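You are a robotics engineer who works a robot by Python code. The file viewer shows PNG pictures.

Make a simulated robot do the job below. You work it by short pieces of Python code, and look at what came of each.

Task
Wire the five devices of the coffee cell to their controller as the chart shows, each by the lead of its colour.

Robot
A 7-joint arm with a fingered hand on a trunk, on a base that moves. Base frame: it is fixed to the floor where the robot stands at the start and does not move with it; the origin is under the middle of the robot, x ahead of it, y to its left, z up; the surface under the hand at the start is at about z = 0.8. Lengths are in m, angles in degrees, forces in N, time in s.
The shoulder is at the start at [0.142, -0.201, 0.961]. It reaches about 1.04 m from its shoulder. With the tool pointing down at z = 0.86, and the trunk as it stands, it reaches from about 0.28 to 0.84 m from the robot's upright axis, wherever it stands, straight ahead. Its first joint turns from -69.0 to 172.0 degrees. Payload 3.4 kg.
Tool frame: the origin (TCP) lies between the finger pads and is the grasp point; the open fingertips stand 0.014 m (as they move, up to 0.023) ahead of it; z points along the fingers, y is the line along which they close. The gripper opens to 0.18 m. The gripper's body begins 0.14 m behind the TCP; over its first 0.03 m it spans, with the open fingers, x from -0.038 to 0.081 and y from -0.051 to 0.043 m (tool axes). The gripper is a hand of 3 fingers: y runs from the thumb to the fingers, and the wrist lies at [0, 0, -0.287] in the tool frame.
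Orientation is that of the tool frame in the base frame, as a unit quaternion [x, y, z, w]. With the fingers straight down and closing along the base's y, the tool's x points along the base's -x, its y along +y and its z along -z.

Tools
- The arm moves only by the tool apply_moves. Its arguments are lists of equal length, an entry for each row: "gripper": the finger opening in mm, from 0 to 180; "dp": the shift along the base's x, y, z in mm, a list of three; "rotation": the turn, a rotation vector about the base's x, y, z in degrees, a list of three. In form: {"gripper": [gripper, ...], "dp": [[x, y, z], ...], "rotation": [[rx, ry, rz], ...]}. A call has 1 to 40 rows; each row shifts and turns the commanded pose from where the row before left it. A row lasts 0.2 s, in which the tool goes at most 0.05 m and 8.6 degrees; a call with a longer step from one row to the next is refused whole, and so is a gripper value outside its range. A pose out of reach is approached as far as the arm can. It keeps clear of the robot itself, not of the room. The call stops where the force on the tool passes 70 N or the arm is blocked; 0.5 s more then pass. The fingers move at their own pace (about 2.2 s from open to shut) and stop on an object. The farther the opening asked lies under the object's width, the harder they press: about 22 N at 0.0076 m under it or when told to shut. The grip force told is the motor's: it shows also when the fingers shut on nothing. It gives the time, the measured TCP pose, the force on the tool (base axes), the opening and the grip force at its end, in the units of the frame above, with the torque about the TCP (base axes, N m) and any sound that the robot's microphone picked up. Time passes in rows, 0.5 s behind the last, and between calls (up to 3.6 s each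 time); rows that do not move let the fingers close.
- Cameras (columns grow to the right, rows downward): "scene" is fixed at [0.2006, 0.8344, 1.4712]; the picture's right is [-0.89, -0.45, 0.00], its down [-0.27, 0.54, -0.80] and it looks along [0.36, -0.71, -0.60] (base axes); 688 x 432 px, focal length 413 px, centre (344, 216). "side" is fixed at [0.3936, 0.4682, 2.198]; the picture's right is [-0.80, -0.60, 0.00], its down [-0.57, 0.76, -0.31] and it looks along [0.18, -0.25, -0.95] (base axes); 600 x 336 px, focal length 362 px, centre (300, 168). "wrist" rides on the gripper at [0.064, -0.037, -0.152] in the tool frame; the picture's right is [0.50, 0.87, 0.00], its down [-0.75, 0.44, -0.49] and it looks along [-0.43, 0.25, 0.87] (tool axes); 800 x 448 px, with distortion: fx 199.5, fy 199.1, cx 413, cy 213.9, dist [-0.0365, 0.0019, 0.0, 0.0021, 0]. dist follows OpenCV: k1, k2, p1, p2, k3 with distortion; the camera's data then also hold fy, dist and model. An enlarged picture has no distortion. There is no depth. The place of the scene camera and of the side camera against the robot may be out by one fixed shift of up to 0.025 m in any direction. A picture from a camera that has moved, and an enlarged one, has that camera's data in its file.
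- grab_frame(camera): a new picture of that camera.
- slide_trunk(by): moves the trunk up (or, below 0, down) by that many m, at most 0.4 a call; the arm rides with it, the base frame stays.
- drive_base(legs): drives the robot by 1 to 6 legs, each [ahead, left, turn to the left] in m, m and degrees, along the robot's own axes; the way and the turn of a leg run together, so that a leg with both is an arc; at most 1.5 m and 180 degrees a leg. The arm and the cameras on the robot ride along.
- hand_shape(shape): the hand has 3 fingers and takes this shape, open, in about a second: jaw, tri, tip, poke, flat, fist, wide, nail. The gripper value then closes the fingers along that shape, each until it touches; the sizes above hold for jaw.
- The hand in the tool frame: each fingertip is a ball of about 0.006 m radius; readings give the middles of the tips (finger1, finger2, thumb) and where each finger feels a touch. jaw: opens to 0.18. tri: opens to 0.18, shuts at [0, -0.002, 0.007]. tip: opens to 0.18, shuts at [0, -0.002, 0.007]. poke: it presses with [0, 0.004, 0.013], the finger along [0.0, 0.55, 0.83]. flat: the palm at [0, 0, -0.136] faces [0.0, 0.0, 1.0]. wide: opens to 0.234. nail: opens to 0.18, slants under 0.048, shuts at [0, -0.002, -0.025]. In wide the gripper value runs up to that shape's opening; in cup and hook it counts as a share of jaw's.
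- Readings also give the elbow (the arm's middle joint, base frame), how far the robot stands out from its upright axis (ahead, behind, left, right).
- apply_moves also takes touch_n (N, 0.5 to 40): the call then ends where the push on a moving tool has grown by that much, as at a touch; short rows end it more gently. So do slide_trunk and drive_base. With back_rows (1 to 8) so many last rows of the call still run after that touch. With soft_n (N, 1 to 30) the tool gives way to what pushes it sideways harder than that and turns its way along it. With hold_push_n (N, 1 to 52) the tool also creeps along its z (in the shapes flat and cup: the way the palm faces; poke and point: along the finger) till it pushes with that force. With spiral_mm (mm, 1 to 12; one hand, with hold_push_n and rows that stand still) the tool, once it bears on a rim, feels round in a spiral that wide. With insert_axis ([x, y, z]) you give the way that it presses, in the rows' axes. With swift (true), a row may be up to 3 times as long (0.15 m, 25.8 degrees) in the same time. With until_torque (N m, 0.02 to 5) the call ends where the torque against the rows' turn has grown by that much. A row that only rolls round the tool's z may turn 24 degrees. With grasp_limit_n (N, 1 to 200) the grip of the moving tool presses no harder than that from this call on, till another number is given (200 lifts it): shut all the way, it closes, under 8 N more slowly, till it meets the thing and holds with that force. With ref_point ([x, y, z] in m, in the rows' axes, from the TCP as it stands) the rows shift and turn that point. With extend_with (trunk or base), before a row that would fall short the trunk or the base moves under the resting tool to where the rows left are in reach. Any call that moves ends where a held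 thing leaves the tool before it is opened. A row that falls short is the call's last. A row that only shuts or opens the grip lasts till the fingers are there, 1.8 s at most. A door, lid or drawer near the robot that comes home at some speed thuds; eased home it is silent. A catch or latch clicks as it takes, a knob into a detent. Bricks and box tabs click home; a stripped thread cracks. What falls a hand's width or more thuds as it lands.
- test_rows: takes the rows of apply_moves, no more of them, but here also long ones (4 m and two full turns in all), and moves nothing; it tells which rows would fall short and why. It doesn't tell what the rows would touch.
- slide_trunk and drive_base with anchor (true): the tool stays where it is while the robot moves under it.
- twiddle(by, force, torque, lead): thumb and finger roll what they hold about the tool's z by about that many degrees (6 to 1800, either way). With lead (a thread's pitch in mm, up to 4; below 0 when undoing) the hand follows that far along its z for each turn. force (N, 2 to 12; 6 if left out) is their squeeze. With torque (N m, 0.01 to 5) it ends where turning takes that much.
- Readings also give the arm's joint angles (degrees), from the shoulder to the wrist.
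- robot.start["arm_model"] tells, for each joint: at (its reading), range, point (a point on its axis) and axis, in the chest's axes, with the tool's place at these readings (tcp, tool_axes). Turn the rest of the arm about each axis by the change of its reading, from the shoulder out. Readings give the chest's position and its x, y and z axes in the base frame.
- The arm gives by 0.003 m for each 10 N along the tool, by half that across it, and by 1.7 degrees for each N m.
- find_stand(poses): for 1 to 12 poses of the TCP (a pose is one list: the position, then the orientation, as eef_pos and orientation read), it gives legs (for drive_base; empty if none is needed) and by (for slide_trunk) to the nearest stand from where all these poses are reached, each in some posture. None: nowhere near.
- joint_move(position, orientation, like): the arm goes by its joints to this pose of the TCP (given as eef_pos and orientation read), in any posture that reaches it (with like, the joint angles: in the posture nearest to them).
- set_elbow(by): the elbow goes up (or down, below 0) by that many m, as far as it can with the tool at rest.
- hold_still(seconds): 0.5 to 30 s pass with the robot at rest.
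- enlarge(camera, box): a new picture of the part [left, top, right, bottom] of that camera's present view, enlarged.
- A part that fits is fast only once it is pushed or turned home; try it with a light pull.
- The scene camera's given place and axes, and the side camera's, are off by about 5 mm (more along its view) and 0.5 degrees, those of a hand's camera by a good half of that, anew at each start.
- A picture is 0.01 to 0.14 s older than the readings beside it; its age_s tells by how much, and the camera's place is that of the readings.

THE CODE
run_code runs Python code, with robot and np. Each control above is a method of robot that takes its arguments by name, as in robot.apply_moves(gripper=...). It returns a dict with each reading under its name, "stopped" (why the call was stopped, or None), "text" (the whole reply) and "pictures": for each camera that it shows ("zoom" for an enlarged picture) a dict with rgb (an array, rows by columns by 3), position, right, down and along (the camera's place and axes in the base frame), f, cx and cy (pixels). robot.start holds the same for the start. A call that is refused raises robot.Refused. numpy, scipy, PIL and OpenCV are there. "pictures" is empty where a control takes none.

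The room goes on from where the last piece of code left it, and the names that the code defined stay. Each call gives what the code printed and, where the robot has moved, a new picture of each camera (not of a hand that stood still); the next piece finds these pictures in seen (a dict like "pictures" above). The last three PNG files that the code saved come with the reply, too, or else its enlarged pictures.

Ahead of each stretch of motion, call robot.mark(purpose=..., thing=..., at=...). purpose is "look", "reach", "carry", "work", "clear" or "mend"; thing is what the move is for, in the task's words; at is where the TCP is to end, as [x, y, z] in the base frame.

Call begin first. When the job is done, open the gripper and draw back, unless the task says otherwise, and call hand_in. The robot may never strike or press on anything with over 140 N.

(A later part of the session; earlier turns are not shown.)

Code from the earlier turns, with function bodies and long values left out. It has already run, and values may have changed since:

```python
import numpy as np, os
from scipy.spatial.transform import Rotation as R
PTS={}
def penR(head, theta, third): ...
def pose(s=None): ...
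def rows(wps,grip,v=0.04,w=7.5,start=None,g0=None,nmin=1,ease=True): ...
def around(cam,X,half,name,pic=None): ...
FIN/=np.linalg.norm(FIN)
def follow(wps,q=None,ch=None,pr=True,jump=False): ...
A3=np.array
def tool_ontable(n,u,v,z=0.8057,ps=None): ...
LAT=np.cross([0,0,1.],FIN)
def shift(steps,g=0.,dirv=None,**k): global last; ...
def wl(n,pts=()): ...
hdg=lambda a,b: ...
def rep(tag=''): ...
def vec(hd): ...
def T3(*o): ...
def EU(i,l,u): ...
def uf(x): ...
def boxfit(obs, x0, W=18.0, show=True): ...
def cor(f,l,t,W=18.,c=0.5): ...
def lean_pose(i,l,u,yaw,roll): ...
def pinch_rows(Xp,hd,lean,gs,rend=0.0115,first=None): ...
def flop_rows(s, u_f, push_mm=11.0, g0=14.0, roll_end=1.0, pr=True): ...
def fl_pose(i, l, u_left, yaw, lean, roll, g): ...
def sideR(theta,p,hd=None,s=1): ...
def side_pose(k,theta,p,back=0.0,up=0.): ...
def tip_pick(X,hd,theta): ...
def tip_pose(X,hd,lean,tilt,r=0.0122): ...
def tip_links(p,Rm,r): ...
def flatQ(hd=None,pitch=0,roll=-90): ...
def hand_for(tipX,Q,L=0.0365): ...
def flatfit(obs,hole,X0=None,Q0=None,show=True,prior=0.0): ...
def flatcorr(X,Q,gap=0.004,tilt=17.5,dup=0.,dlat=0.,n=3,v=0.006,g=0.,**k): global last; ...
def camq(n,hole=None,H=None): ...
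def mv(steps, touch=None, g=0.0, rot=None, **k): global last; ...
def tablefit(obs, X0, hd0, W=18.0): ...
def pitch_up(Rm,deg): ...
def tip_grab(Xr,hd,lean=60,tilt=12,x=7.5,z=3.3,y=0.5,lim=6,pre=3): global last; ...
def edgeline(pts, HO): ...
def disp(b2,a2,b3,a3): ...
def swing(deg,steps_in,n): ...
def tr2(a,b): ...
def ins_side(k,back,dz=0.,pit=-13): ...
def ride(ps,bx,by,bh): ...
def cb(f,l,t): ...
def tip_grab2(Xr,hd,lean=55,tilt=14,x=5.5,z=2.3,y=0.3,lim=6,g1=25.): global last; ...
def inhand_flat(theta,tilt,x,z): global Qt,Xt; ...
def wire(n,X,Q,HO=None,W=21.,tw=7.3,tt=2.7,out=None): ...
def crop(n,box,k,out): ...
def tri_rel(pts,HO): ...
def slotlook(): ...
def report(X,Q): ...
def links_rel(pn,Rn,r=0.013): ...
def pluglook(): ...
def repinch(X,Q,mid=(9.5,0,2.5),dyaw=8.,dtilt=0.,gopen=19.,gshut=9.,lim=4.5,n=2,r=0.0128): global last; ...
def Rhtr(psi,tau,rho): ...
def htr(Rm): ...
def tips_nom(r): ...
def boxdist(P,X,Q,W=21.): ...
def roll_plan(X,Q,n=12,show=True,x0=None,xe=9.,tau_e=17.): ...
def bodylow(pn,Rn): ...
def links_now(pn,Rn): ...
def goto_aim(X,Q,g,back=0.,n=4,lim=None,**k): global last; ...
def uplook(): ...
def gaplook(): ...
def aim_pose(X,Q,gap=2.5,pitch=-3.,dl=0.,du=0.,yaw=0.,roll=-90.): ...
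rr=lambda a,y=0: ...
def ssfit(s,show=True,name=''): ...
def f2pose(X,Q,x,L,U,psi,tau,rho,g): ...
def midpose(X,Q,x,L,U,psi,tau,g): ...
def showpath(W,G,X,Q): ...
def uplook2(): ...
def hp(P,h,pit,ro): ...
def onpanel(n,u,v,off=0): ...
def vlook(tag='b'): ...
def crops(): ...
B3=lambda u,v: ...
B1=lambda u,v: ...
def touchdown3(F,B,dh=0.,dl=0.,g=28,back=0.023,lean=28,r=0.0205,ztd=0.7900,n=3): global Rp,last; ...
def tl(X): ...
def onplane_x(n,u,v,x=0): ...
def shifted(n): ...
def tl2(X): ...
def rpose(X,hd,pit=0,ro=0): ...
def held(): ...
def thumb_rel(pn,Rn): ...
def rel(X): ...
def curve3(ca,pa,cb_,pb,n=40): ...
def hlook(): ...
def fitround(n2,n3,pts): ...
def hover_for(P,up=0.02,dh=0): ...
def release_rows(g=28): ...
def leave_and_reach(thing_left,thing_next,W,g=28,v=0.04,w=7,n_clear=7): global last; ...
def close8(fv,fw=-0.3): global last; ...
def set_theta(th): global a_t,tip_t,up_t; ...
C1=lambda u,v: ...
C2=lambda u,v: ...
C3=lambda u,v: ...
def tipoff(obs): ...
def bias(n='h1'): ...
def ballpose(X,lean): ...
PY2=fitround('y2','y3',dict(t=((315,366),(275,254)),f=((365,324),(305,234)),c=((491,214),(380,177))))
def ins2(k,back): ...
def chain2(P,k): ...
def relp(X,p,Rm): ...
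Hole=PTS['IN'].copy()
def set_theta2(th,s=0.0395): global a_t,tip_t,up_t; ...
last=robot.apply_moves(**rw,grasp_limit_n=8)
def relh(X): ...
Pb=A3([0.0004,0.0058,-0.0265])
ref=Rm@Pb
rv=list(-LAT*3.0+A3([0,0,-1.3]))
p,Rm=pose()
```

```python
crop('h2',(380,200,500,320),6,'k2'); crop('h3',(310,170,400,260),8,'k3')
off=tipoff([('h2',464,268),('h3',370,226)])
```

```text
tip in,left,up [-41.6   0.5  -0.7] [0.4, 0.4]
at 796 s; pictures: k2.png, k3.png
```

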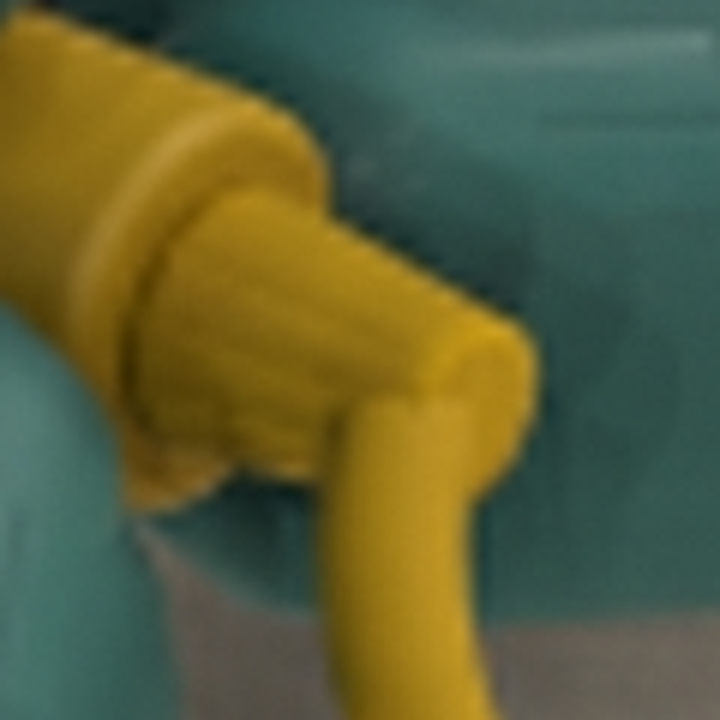

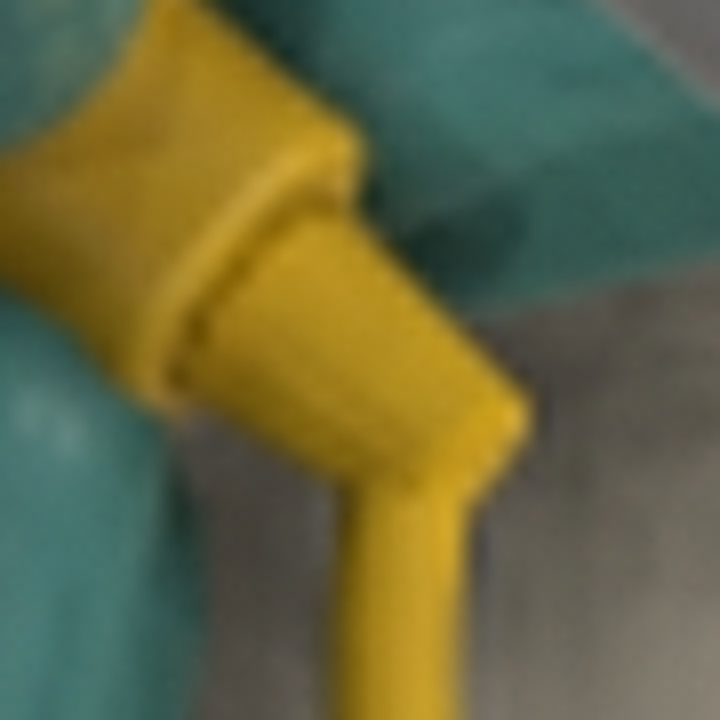

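```python
off=tipoff([('h2',459,269),('h3',369.4,228)])
robot.mark(purpose="work",thing="yellow plug into IN",at=[float(x) for x in pose()[0]+FIN*0.005])
mv([(0.3,-0.2,0.2),(1.0,-0.2,0.1)]+[(1.4,0,0)]*6,18,g=0.,grasp_limit_n=18)
print(last['text'])
hlook()
```

```text
tip in,left,up [-41.7   1.2  -0.4] [0.0, 0.0]
moved in,left,up [ 4.4 -0.2  2.4] F [-13.9, 0.6, 3.8] | None | ['grasp_force: 18.2', 'fingertips: [[0.0105, 0.005, -0.0264], [-0.009, 0.0056, -0.0259], [0.0002, -0.0031, -0.032]]', 'touch: [[0.0048, 0.0069, -0.0226], [-0.0049, 0.0063, -0.0233], [0.0012, -0.0013, -0.0248]]']
clock: 798.4
eef_pos: [0.799, 0.1327, 0.8287]
orientation: [-0.605, 0.642, -0.345, 0.32]
ft_force: [-13.9, 0.6, 3.8]
moment: [0.02, -0.05, 0.08]
opening: 0.0094
grasp_force: 18.2
shape: nail
fingertips: [[0.0105, 0.005, -0.0264], [-0.009, 0.0056, -0.0259], [0.0002, -0.0031, -0.032]]
touch: [[0.0048, 0.0069, -0.0226], [-0.0049, 0.0063, -0.0233], [0.0012, -0.0013, -0.0248]]
joint angles: [10.2, 103.0, 0.6, 63.7, -87.2, 28.4, 16.8]
elbow: [0.2088, 0.0938, 1.038]
joints allow a turn about the tool's z of: [300.0, -180.0]
trunk travel left (down, up): [-0.074, 0.468]
robot x, y, heading: [-0.2449, 0.4928, 29.7]
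stands out: [0.726, 0.291, 0.268, 0.858]
chest position: [-0.135, 0.5551, 0.9698]
chest axes: [[0.791, 0.454, -0.4102], [-0.496, 0.8683, 0.0046], [0.3582, 0.1998, 0.912]]
at 798 s; pictures: scene, wrist, side, h1.png, h2.png, h3.png
```

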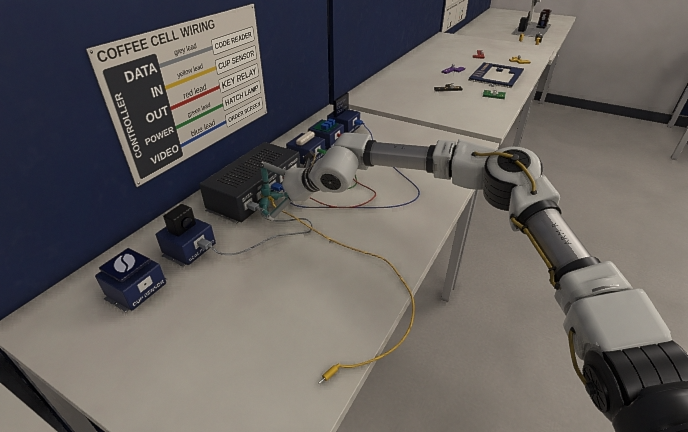

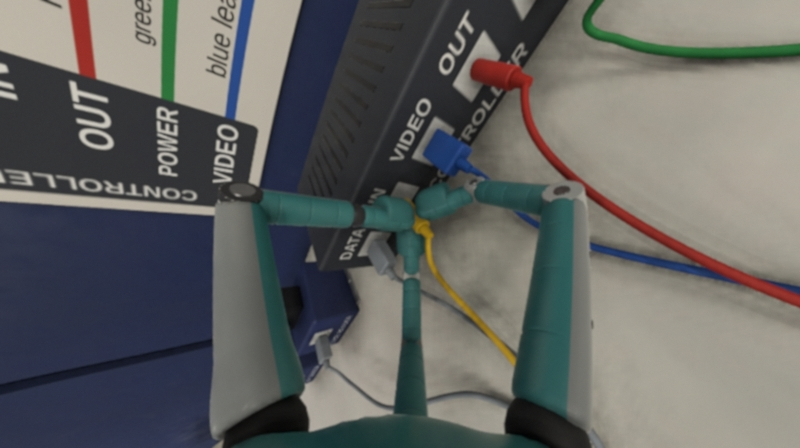

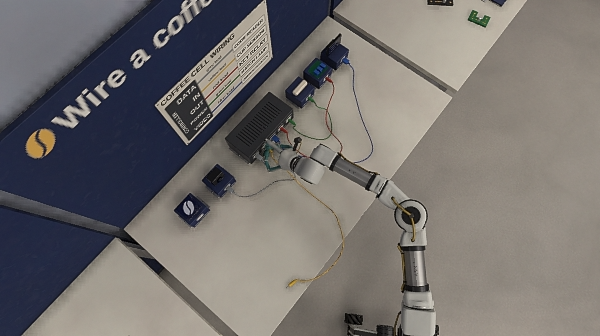

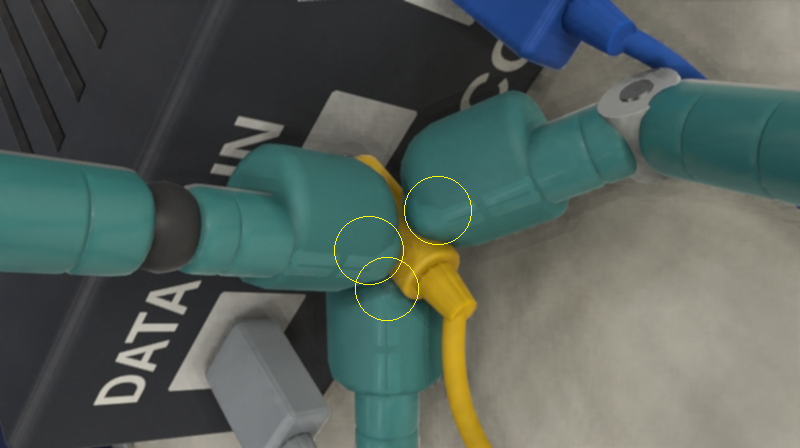

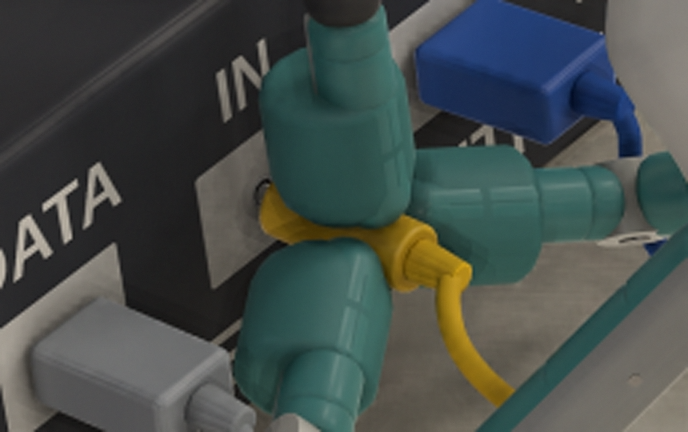

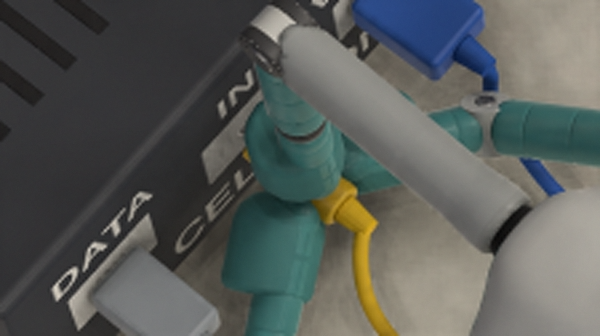

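```python
robot.mark(purpose="mend",thing="yellow plug in IN: cradle it from below",at=[float(x) for x in pose()[0]-FIN*0.005])
p,Rm=pose(); ref=Rm@Pb
rv=list(-LAT*2.7)
mv([(-3.5,0,0),(-1.0,0,0),(-2.8,-0.1,-0.5),(-2.6,-0.1,-0.8),(-1.4,0,-1.0),(0,0,-1.0),(0,0,0),(0,0,0)],None,g=[0.,19.,19.,19.,19.,0.,0.,0.],rot=[[0,0,0]]*2+[rv]*3+[[0,0,0]]*3,ref_point=[float(x) for x in ref],grasp_limit_n=10)
hlook(); p,Rm=pose()
for t_ in list(last['fingertips']): print(relh(p+Rm@A3(t_)))
print(last['moment'],last['joint angles'],'lean',np.degrees(np.arcsin((Rm@A3([0,0,1.]))@FIN)))
```

```text
moved in,left,up [-4.8 -0.5 -0.5] F [3.1, 0.1, 2.7] | None | ['mean force: [1.41, -0.54, 1.93]', 'grasp_force: 10.4', 'fingertips: [[0.0081, 0.0056, -0.0251], [-0.0085, 0.0055, -0.0251], [0.0, -0.0114, -0.0259]]', 'touch: [[0.0054, 0.0031, -0.0255], [-0.006, 0.0039, -0.0256], [-0.0009, -0.0084, -0.0209]]']
[-32.2 -10.4  -4.5]
[-31.8   6.2  -4.5]
[-25.4  -2.4  11.1]
[-0.01, 0.02, 0.01] [24.5, 103.7, -15.5, 71.5, -105.8, 19.4, 36.9] lean 64.24526099444316
at 800 s; pictures: scene, wrist, side, h1.png, h2.png, h3.png
```

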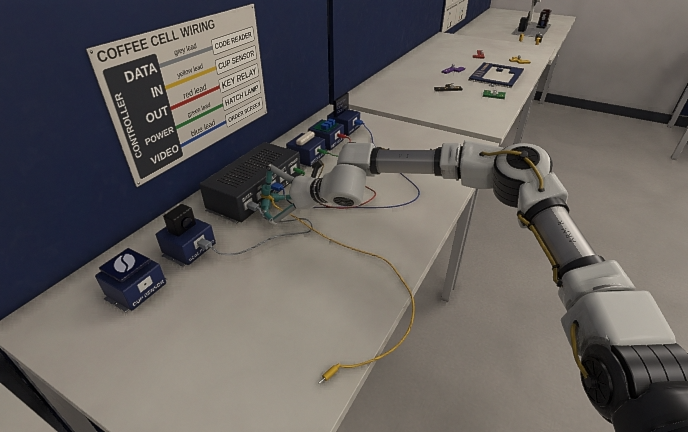

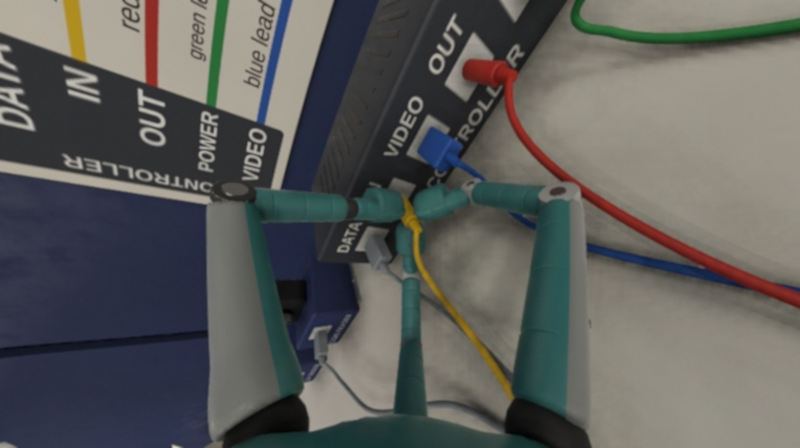

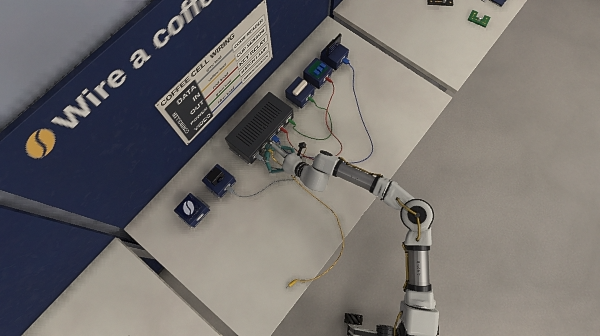

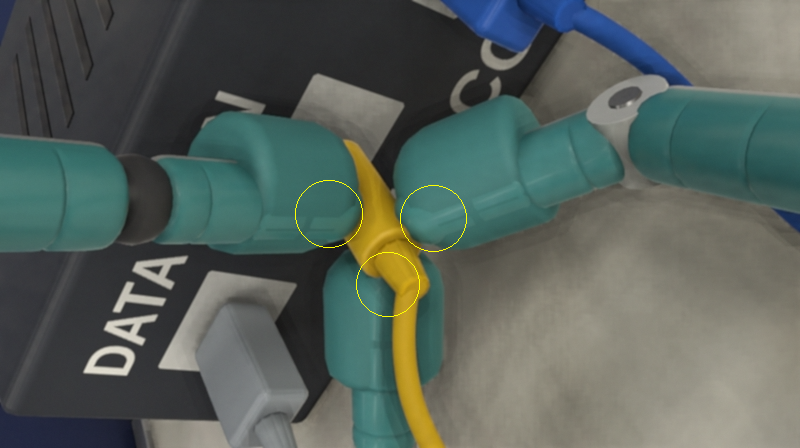

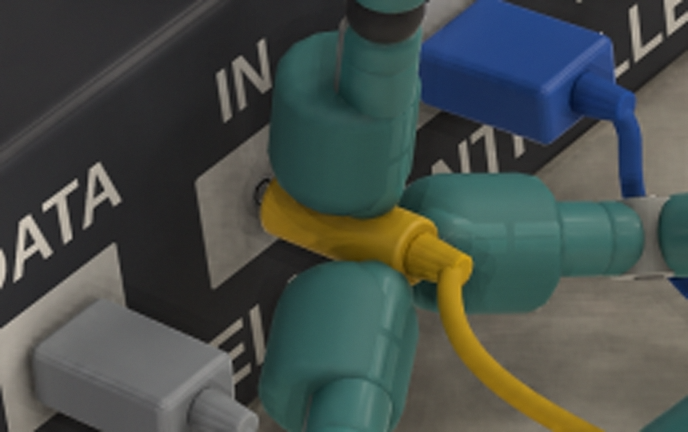

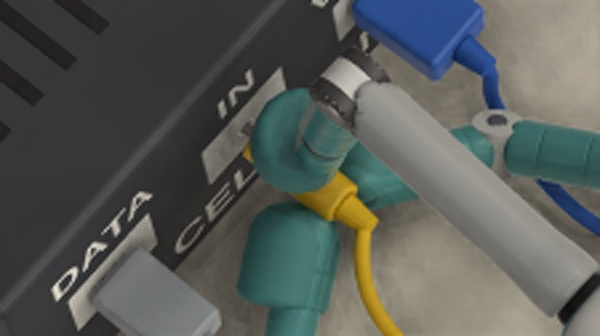

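```python
off=tipoff([('h2',462,269),('h3',373,226)])
robot.mark(purpose="work",thing="yellow plug into IN",at=[float(x) for x in pose()[0]+FIN*0.005])
mv([(0.8,0,0.2),(1.2,0,0.1)]+[(1.4,0,0)]*6,20,g=0.,grasp_limit_n=16)
print(last['text'])
hlook()
```

```text
tip in,left,up [-41.7   0.2  -1. ] [0.1, 0.1]
moved in,left,up [ 8.2 -0.2  2.1] F [-9.9, 0.0, 3.7] | None | ['grasp_force: 16.2', 'fingertips: [[0.0091, 0.0059, -0.0267], [-0.0078, 0.0072, -0.0261], [0.0, -0.0093, -0.0282]]', 'touch: [[0.0057, 0.0033, -0.0267], [-0.0051, 0.0056, -0.0271], [-0.0007, -0.0069, -0.0233]]', 'heard: snap']
clock: 802.5
eef_pos: [0.8024, 0.1319, 0.8303]
orientation: [-0.578, 0.617, -0.39, 0.363]
ft_force: [-9.9, 0.0, 3.7]
moment: [0.03, -0.07, 0.04]
opening: 0.0106
grasp_force: 16.2
shape: nail
fingertips: [[0.0091, 0.0059, -0.0267], [-0.0078, 0.0072, -0.0261], [0.0, -0.0093, -0.0282]]
touch: [[0.0057, 0.0033, -0.0267], [-0.0051, 0.0056, -0.0271], [-0.0007, -0.0069, -0.0233]]
joint angles: [20.2, 101.3, -9.0, 69.0, -104.5, 20.5, 32.7]
elbow: [0.1979, 0.0821, 1.0293]
joints allow a turn about the tool's z of: [140.0, -240.0]
trunk travel left (down, up): [-0.074, 0.468]
robot x, y, heading: [-0.2448, 0.4928, 29.7]
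stands out: [0.728, 0.291, 0.268, 0.86]
chest position: [-0.1343, 0.5548, 0.9705]
chest axes: [[0.7908, 0.454, -0.4105], [-0.4961, 0.8683, 0.0046], [0.3585, 0.2, 0.9119]]
heard: snap
at 803 s; pictures: scene, wrist, side, h1.png, h2.png, h3.png
```

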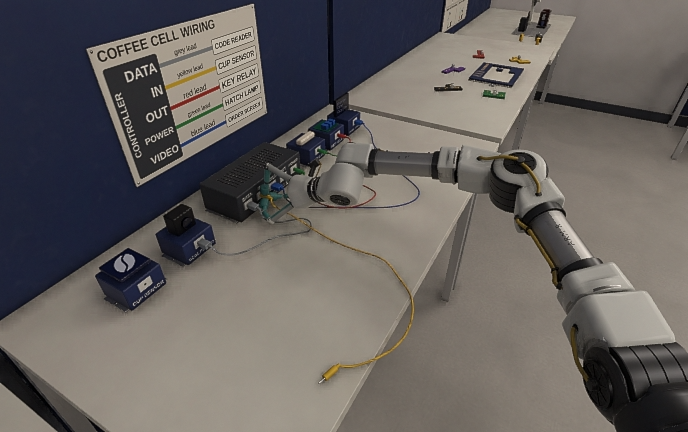

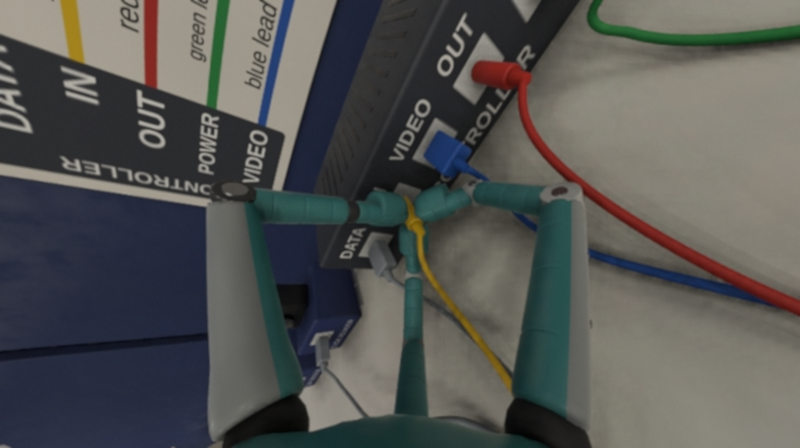

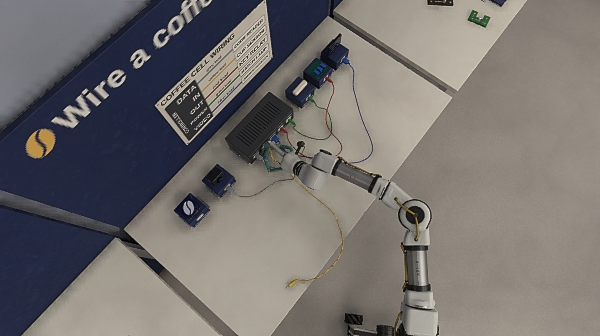

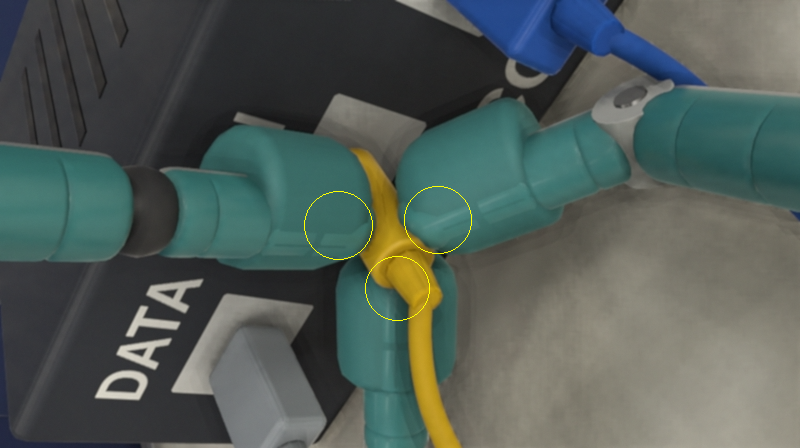

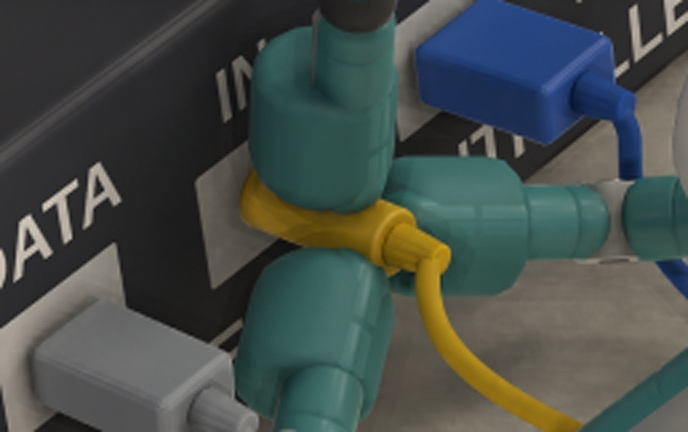

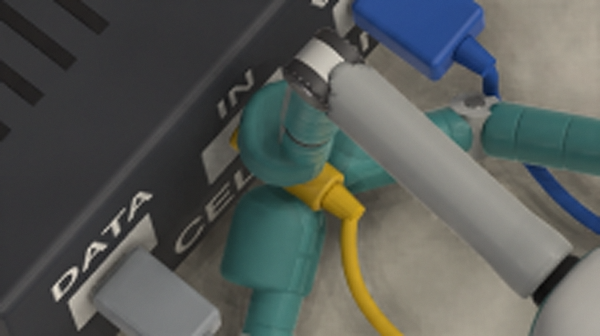

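```python
off=tipoff([('h2',440,259),('h3',358,212)])
shift([-2.0,-2.0,-1.3,0,0],grasp_limit_n=12)
hlook()
```

```text
tip in,left,up [-36.4  -0.4  -1.2] [0.0, 0.0]
moved in,left,up [-3.2 -0.6 -0.9] F [0.1, 0.7, 3.6] [-0.5, 0.47, 4.33] | None | ['grasp_force: 12.3', 'fingertips: [[0.0086, 0.0035, -0.0253], [-0.0079, 0.0053, -0.0247], [0.0006, -0.0103, -0.0274]]', 'touch: [[0.0051, 0.0029, -0.0252], [-0.005, 0.0035, -0.0261], [-0.0008, -0.0078, -0.0215]]']
at 804 s; pictures: scene, wrist, side, h1.png, h2.png, h3.png
```

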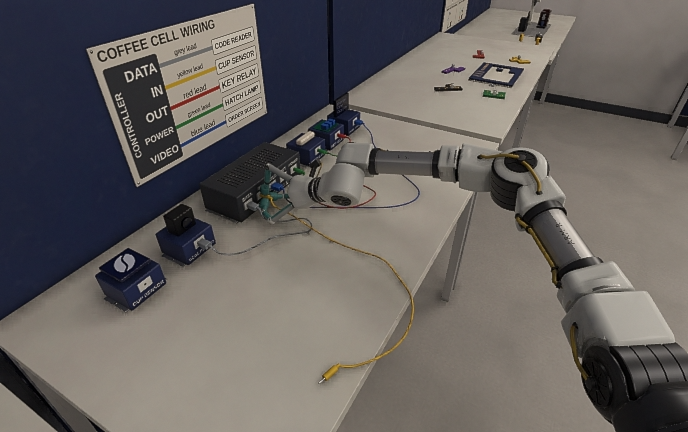

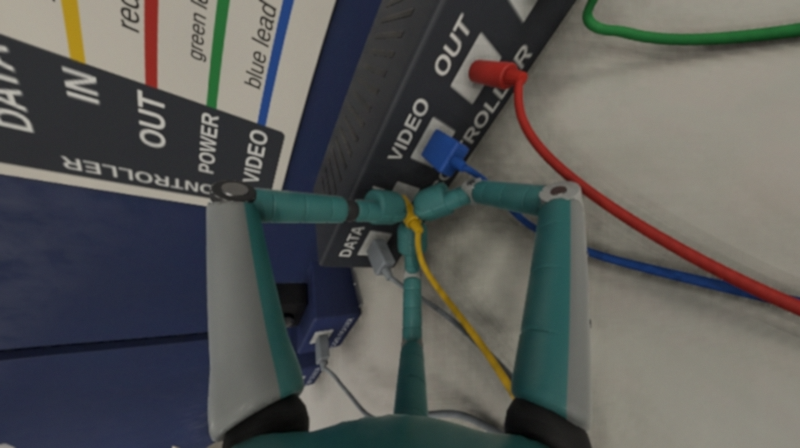

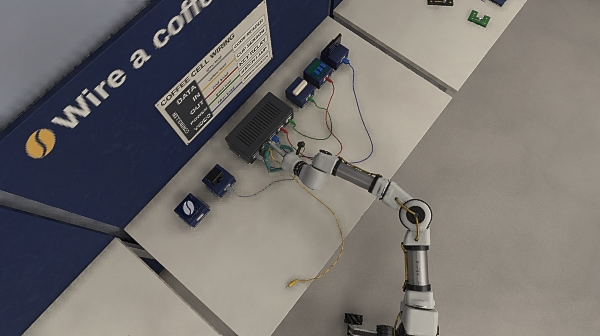

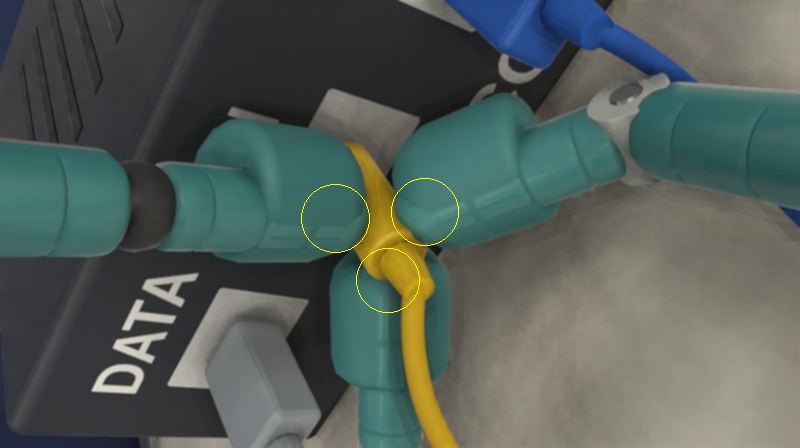

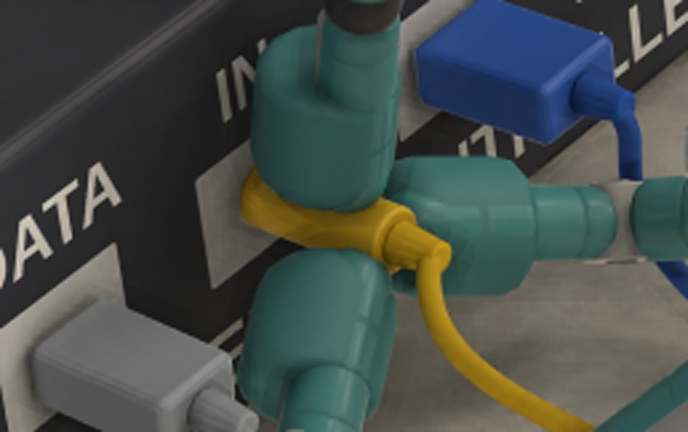

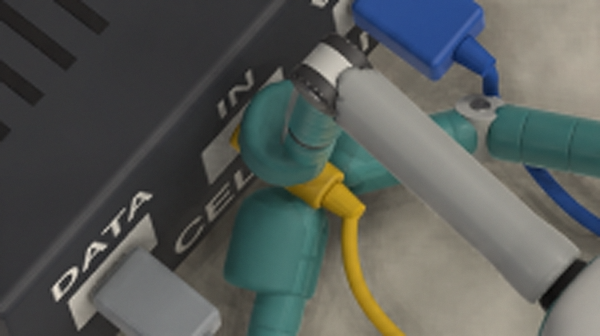

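```python
shift([-1.0,-0.8,0,0],grasp_limit_n=12)
around('scene',Hole-FIN*0.018,16,'h2')
around('scene',PY2['f']-vec(71)[0]*0.012,22,'y2'); around('side',PY2['f']-vec(71)[0]*0.012,20,'y3')
```

```text
moved in,left,up [-0.5 -1.6  1.2] F [3.9, -0.1, 3.3] [4.33, 0.6, 3.14] | None | ['grasp_force: 11.6', 'fingertips: [[0.0086, 0.0035, -0.0253], [-0.009, 0.0062, -0.0247], [0.0003, -0.0104, -0.0263]]', 'touch: [[0.0052, 0.0028, -0.0263], [-0.0048, 0.0032, -0.0265], [-0.0016, -0.0084, -0.0211]]']
at 805 s; pictures: scene, wrist, side, h2.png, y2.png, y3.png
```

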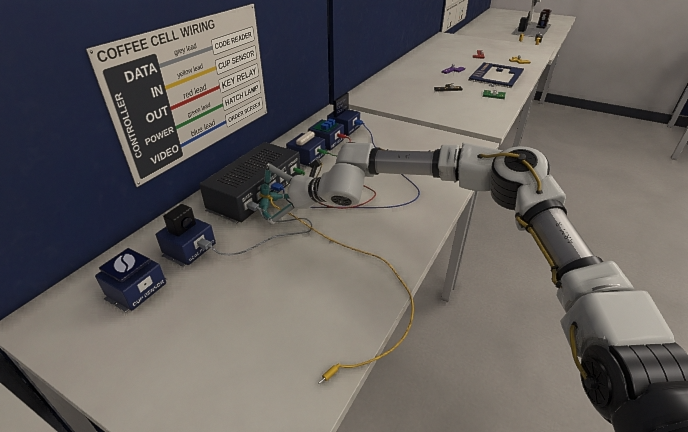

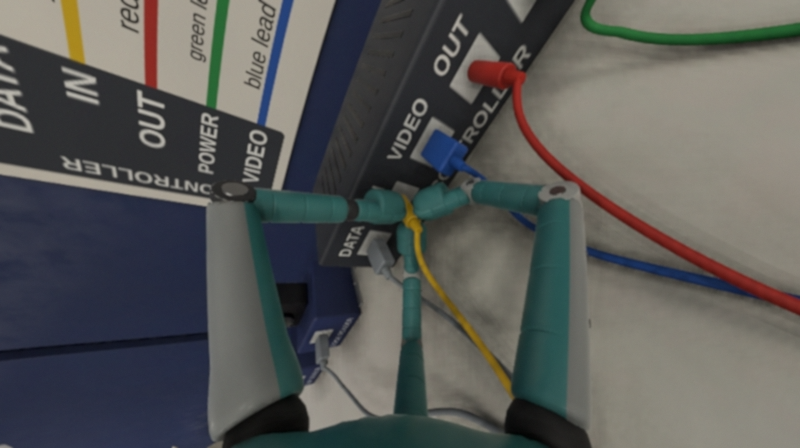

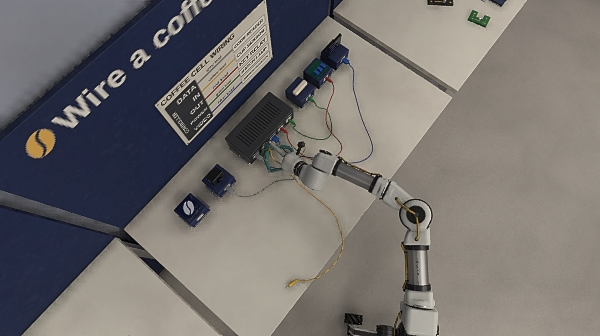

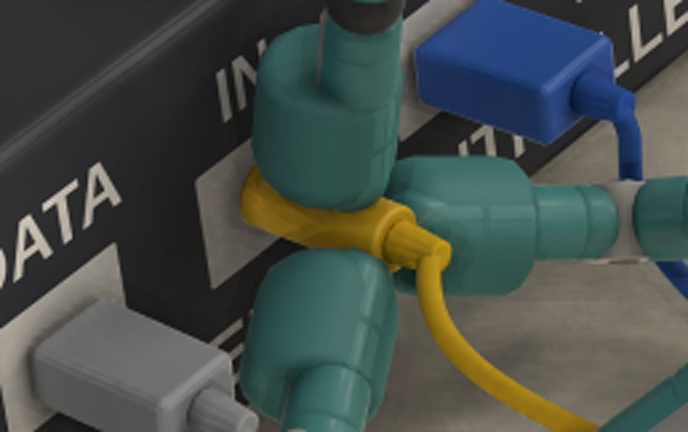

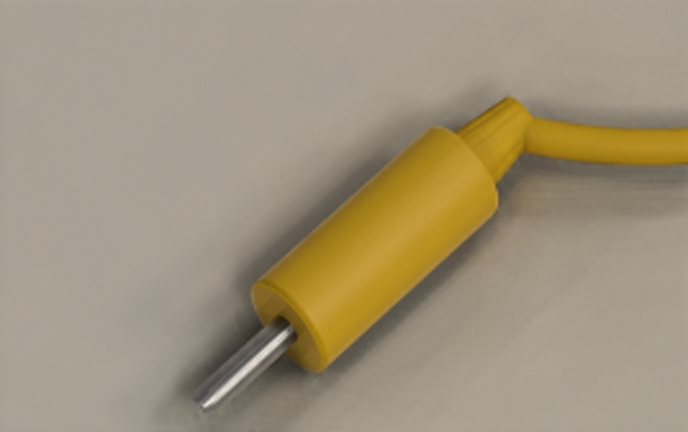

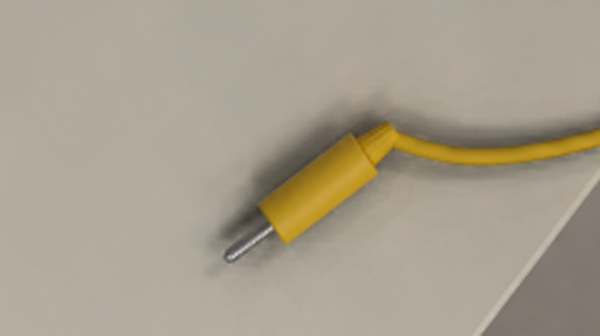

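```python
PY2=fitround('y2','y3',dict(t=((203,406),(226,261)),f=((287,327),(272,226)),c=((520,117),(394,134))))
# the first yellow plug lay 2.5 mm ahead and 4.6 mm right of its fit, seen from the hand
Pb2=dict(PY2); dB=A3([0.0024,-0.0046,0]); Pb2['f']=PY2['f']+dB
Hv=hover_for(Pb2,up=0.02,dh=0)
p0,R0=pose(); up=A3([0,0,1.])
r1=dict(gripper=[13.,19.,22.,25.,28.],dp=[list(FIN*1.3),list(-FIN*3.5+up*2),list(-FIN*5+up*4),list(-FIN*6+up*9),list(-FIN*7+up*14)],rotation=[[0,0,0]]*3+[list(LAT*2),list(LAT*4)])
st=(p0+np.sum(r1['dp'],0)/1000,R.from_rotvec(LAT*np.radians(6)).as_matrix()@R0)
W=[(A3([0.735,0.16,0.90]),penR(6,48,'thumb')),(A3([0.56,0.35,0.90]),penR(42,34,'thumb')),(Hv[0]+A3([0.012,-0.012,0.035]),penR(PY2['h']-3,29,'thumb')),Hv]
r2=rows(W,28,v=0.04,w=7,start=st); rw={k:r1[k]+r2[k] for k in r1}
print(len(rw['dp']),robot.test_rows(**rw)['text']); follow(W)
```

```text
t [0.4014 0.5164 0.806 ] [0.1, 0.1] 0.0
f [0.3976 0.5034 0.8056] [0.4, 0.4] 13.5
c [0.3866 0.4683 0.8061] [0.4, 0.4] 50.3
heading 72.9
22 every row is in reach
fingertips at the last pose, as now bent (base frame): [[0.401, 0.478, 0.828], [0.383, 0.481, 0.827], [0.396, 0.492, 0.835]]
[ 35. 107. -16.  68. -71.  44.  -2.] err 0.0 margin 40 elbow [0.17 0.07 1.07] wrist [0.52 0.14 1.09]
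[ 52. 107. -20.  92. -64.  65. -17.] err 0.0 margin 39 elbow [0.14 0.06 1.07] wrist [0.44 0.24 1.14]
[ 52. 101. -15. 114. -66.  70. -21.] err 0.0 margin 30 elbow [0.17 0.06 1.03] wrist [0.36 0.35 1.1 ]
[ 50.  99. -17. 116. -69.  68. -21.] err 0.0 margin 28 elbow [0.17 0.06 1.02] wrist [0.36 0.36 1.06]
at 805 s; pictures: scene, wrist, side
```

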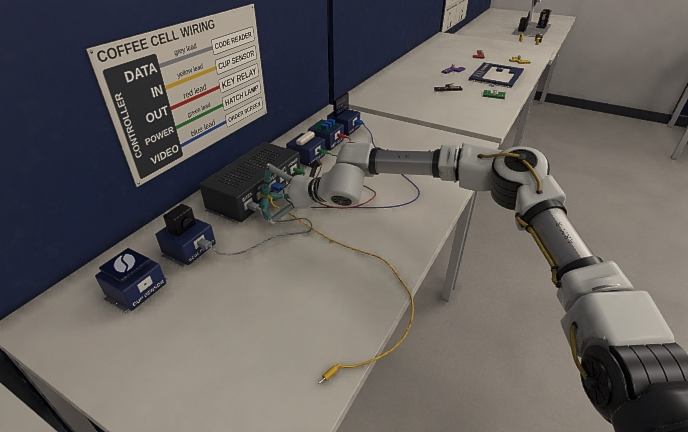

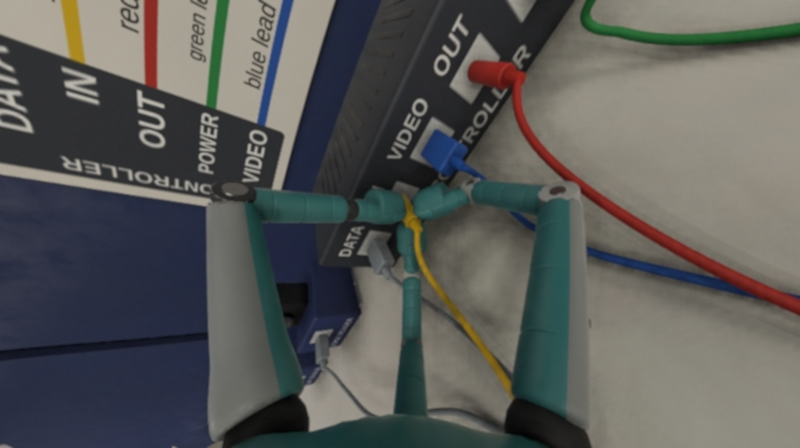

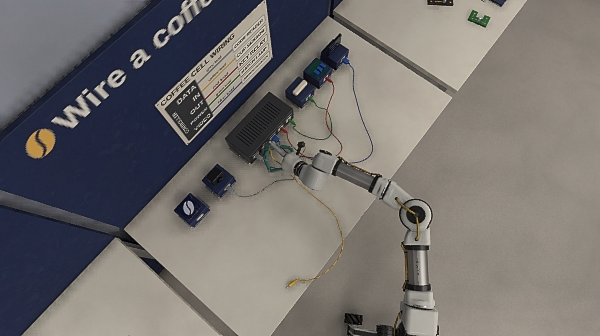

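```python
n=8
robot.mark(purpose="clear",thing="yellow plug in IN",at=[float(x) for x in p0+np.sum(rw['dp'][:n],0)/1000])
last=robot.apply_moves(**{k:x[:n] for k,x in rw.items()},grasp_limit_n=200); rep('clear')
if not last['stopped']:
    robot.mark(purpose="reach",thing="yellow lead, second plug",at=[float(x) for x in Hv[0]-A3([0,0,0.02])])
    last=robot.apply_moves(**rows(W[1:],28,v=0.04,w=7)); rep('hover'); print(last['joint angles'],last['elbow'])
    around('side',PTS['IN']-FIN*0.02,40,'c3'); around('scene',PTS['IN']-FIN*0.02,40,'c2')
    wl('w1',[PY2['t']+dB,PY2['f']+dB,PY2['c']+dB])
```

```text
clear None [0.7355, 0.1592, 0.8949] [0.0, -0.3, -0.7] ['clock: 807.9', 'opening: 0.0287', 'grasp_force: 0.2', 'fingertips: [[0.018, 0.01, -0.0255], [-0.018, 0.0101, -0.0249], [0.0005, -0.0208, -0.0252]]']
hover None [0.3975, 0.4965, 0.8117] [-0.7, -0.3, -1.0] ['clock: 812.1', 'opening: 0.0287', 'grasp_force: 0.0', 'fingertips: [[0.018, 0.01, -0.0255], [-0.018, 0.0101, -0.0249], [0.0005, -0.0208, -0.0252]]']
[46.1, 103.8, -16.1, 117.5, -65.4, 63.1, -23.0] [0.1598, 0.0662, 1.0515]
at 812 s; pictures: scene, wrist, side, c3.png, c2.png, w1.png
```

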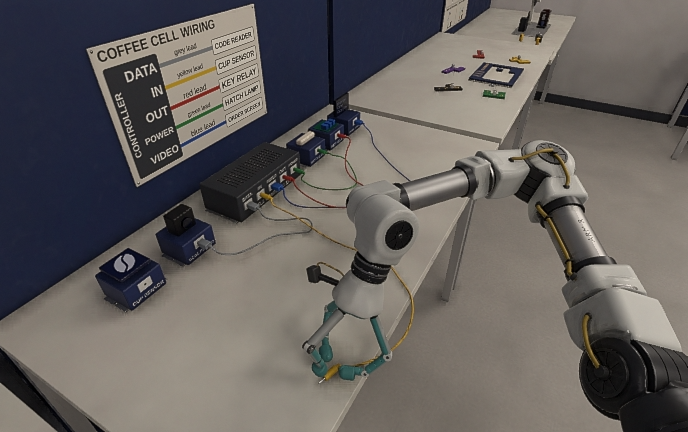

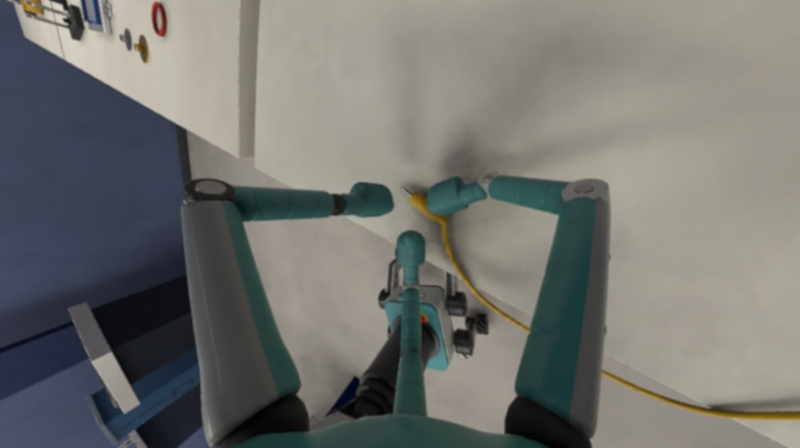

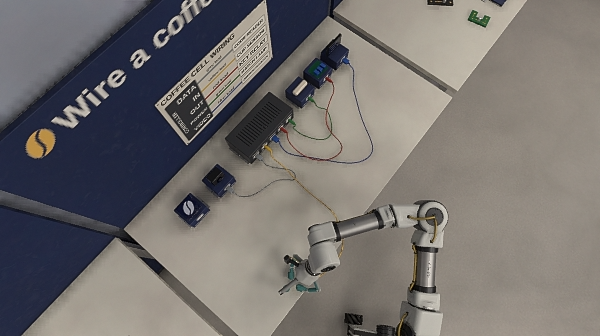

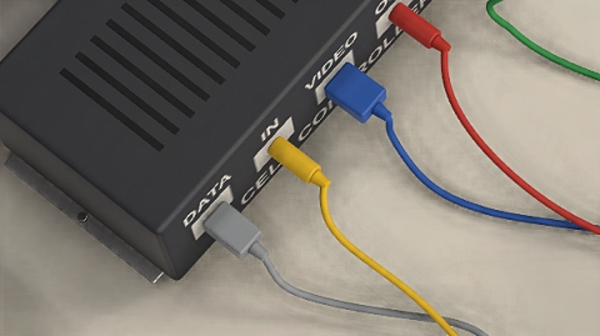

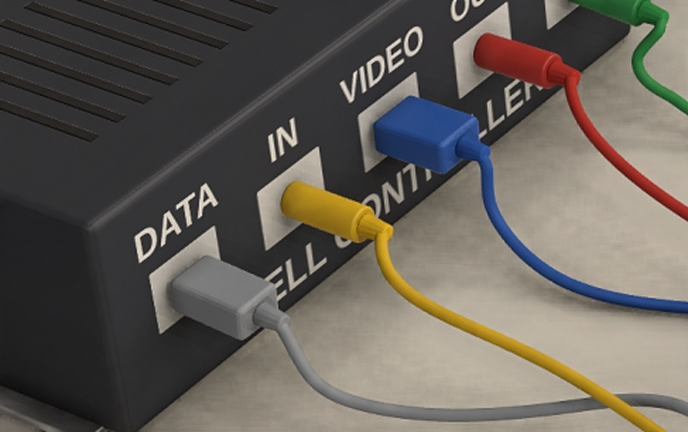

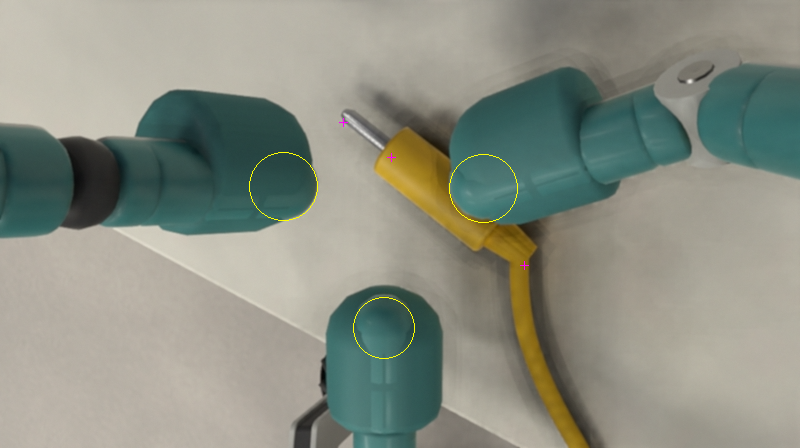

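```python
F=tool_ontable('w1',391,148,0.8065); B=tool_ontable('w1',527,257,0.8065); T_=tool_ontable('w1',344,112,0.8065)
print(F,B,T_,np.linalg.norm(F-B),np.linalg.norm(F-T_),hdg(F,B),hdg(T_,B),(F-PY2['f']-dB)*1000)
fv,lv=vec(hdg(T_,B)); B=F-fv*0.0365
touchdown3(F,B,dh=0,dl=-0.0003,back=0.0230,ztd=0.7915)
wl('w1')
```

```text
[0.4024 0.4991 0.8065] [0.3912 0.4637 0.8065] [0.4061 0.5119 0.8065] 0.037078534663809185 0.013390369814253344 72.42446927845768 72.77275644848316 [2.3525 0.2768 0.9103]
heading 72.8 corr [  3.6  -2.6 -20.8] [-0.6  0.1 -0.3]
down stopped in row 9: the force on the tool changed by as much as was asked; the commanded pose now lies on the row's line, as far along as the tool got [0.4003, 0.4917, 0.791] [-0.3, -0.1, 2.4] ['clock: 814.8', 'opening: 0.0279', 'grasp_force: 0.1', 'fingertips: [[0.0168, 0.0105, -0.025], [-0.0172, 0.0108, -0.0251], [0.0005, -0.0208, -0.0252]]', 'touch: [[0.0225, 0.0175, -0.02], [-0.0221, 0.0166, -0.0199], -]']
at 815 s; pictures: scene, wrist, side, w1.png
```

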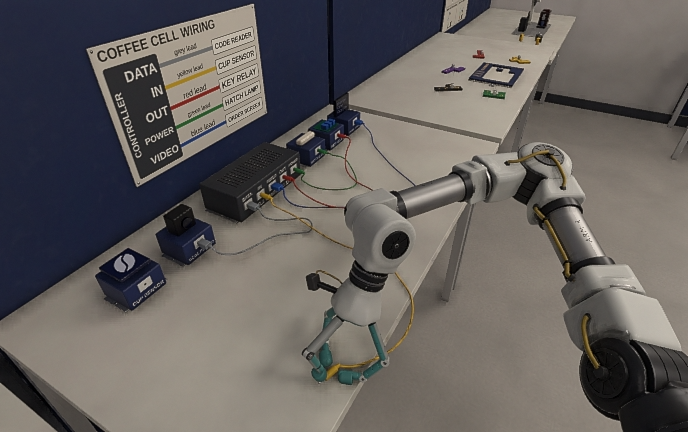

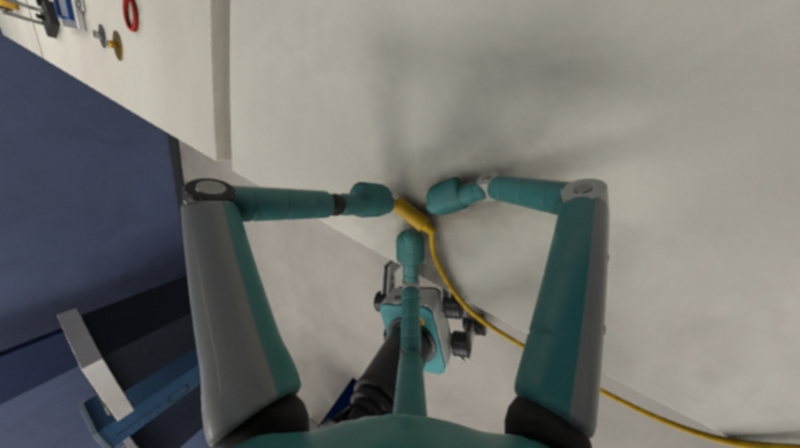

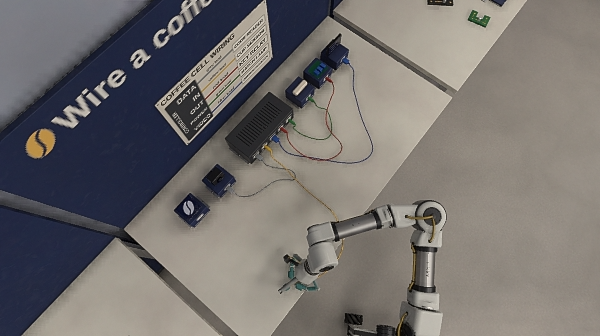

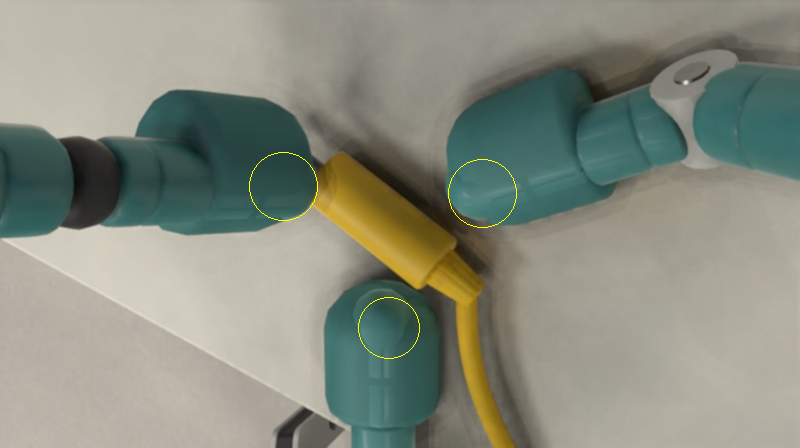

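```python
close8(fv,0.6)
wl('w1')
print(held())
```

```text
closed None [0.4009, 0.4936, 0.7886] [-0.6, -2.0, 2.9] ['clock: 817.0', 'opening: 0.014', 'grasp_force: 7.9', 'fingertips: [[0.0112, 0.0051, -0.0257], [-0.0109, 0.0055, -0.0243], [-0.0001, -0.0094, -0.0289]]', 'touch: [[0.0058, 0.0056, -0.0208], [-0.0058, 0.0058, -0.0211], [-0.0011, -0.0093, -0.0217]]']
True
at 817 s; pictures: scene, wrist, side, w1.png
```

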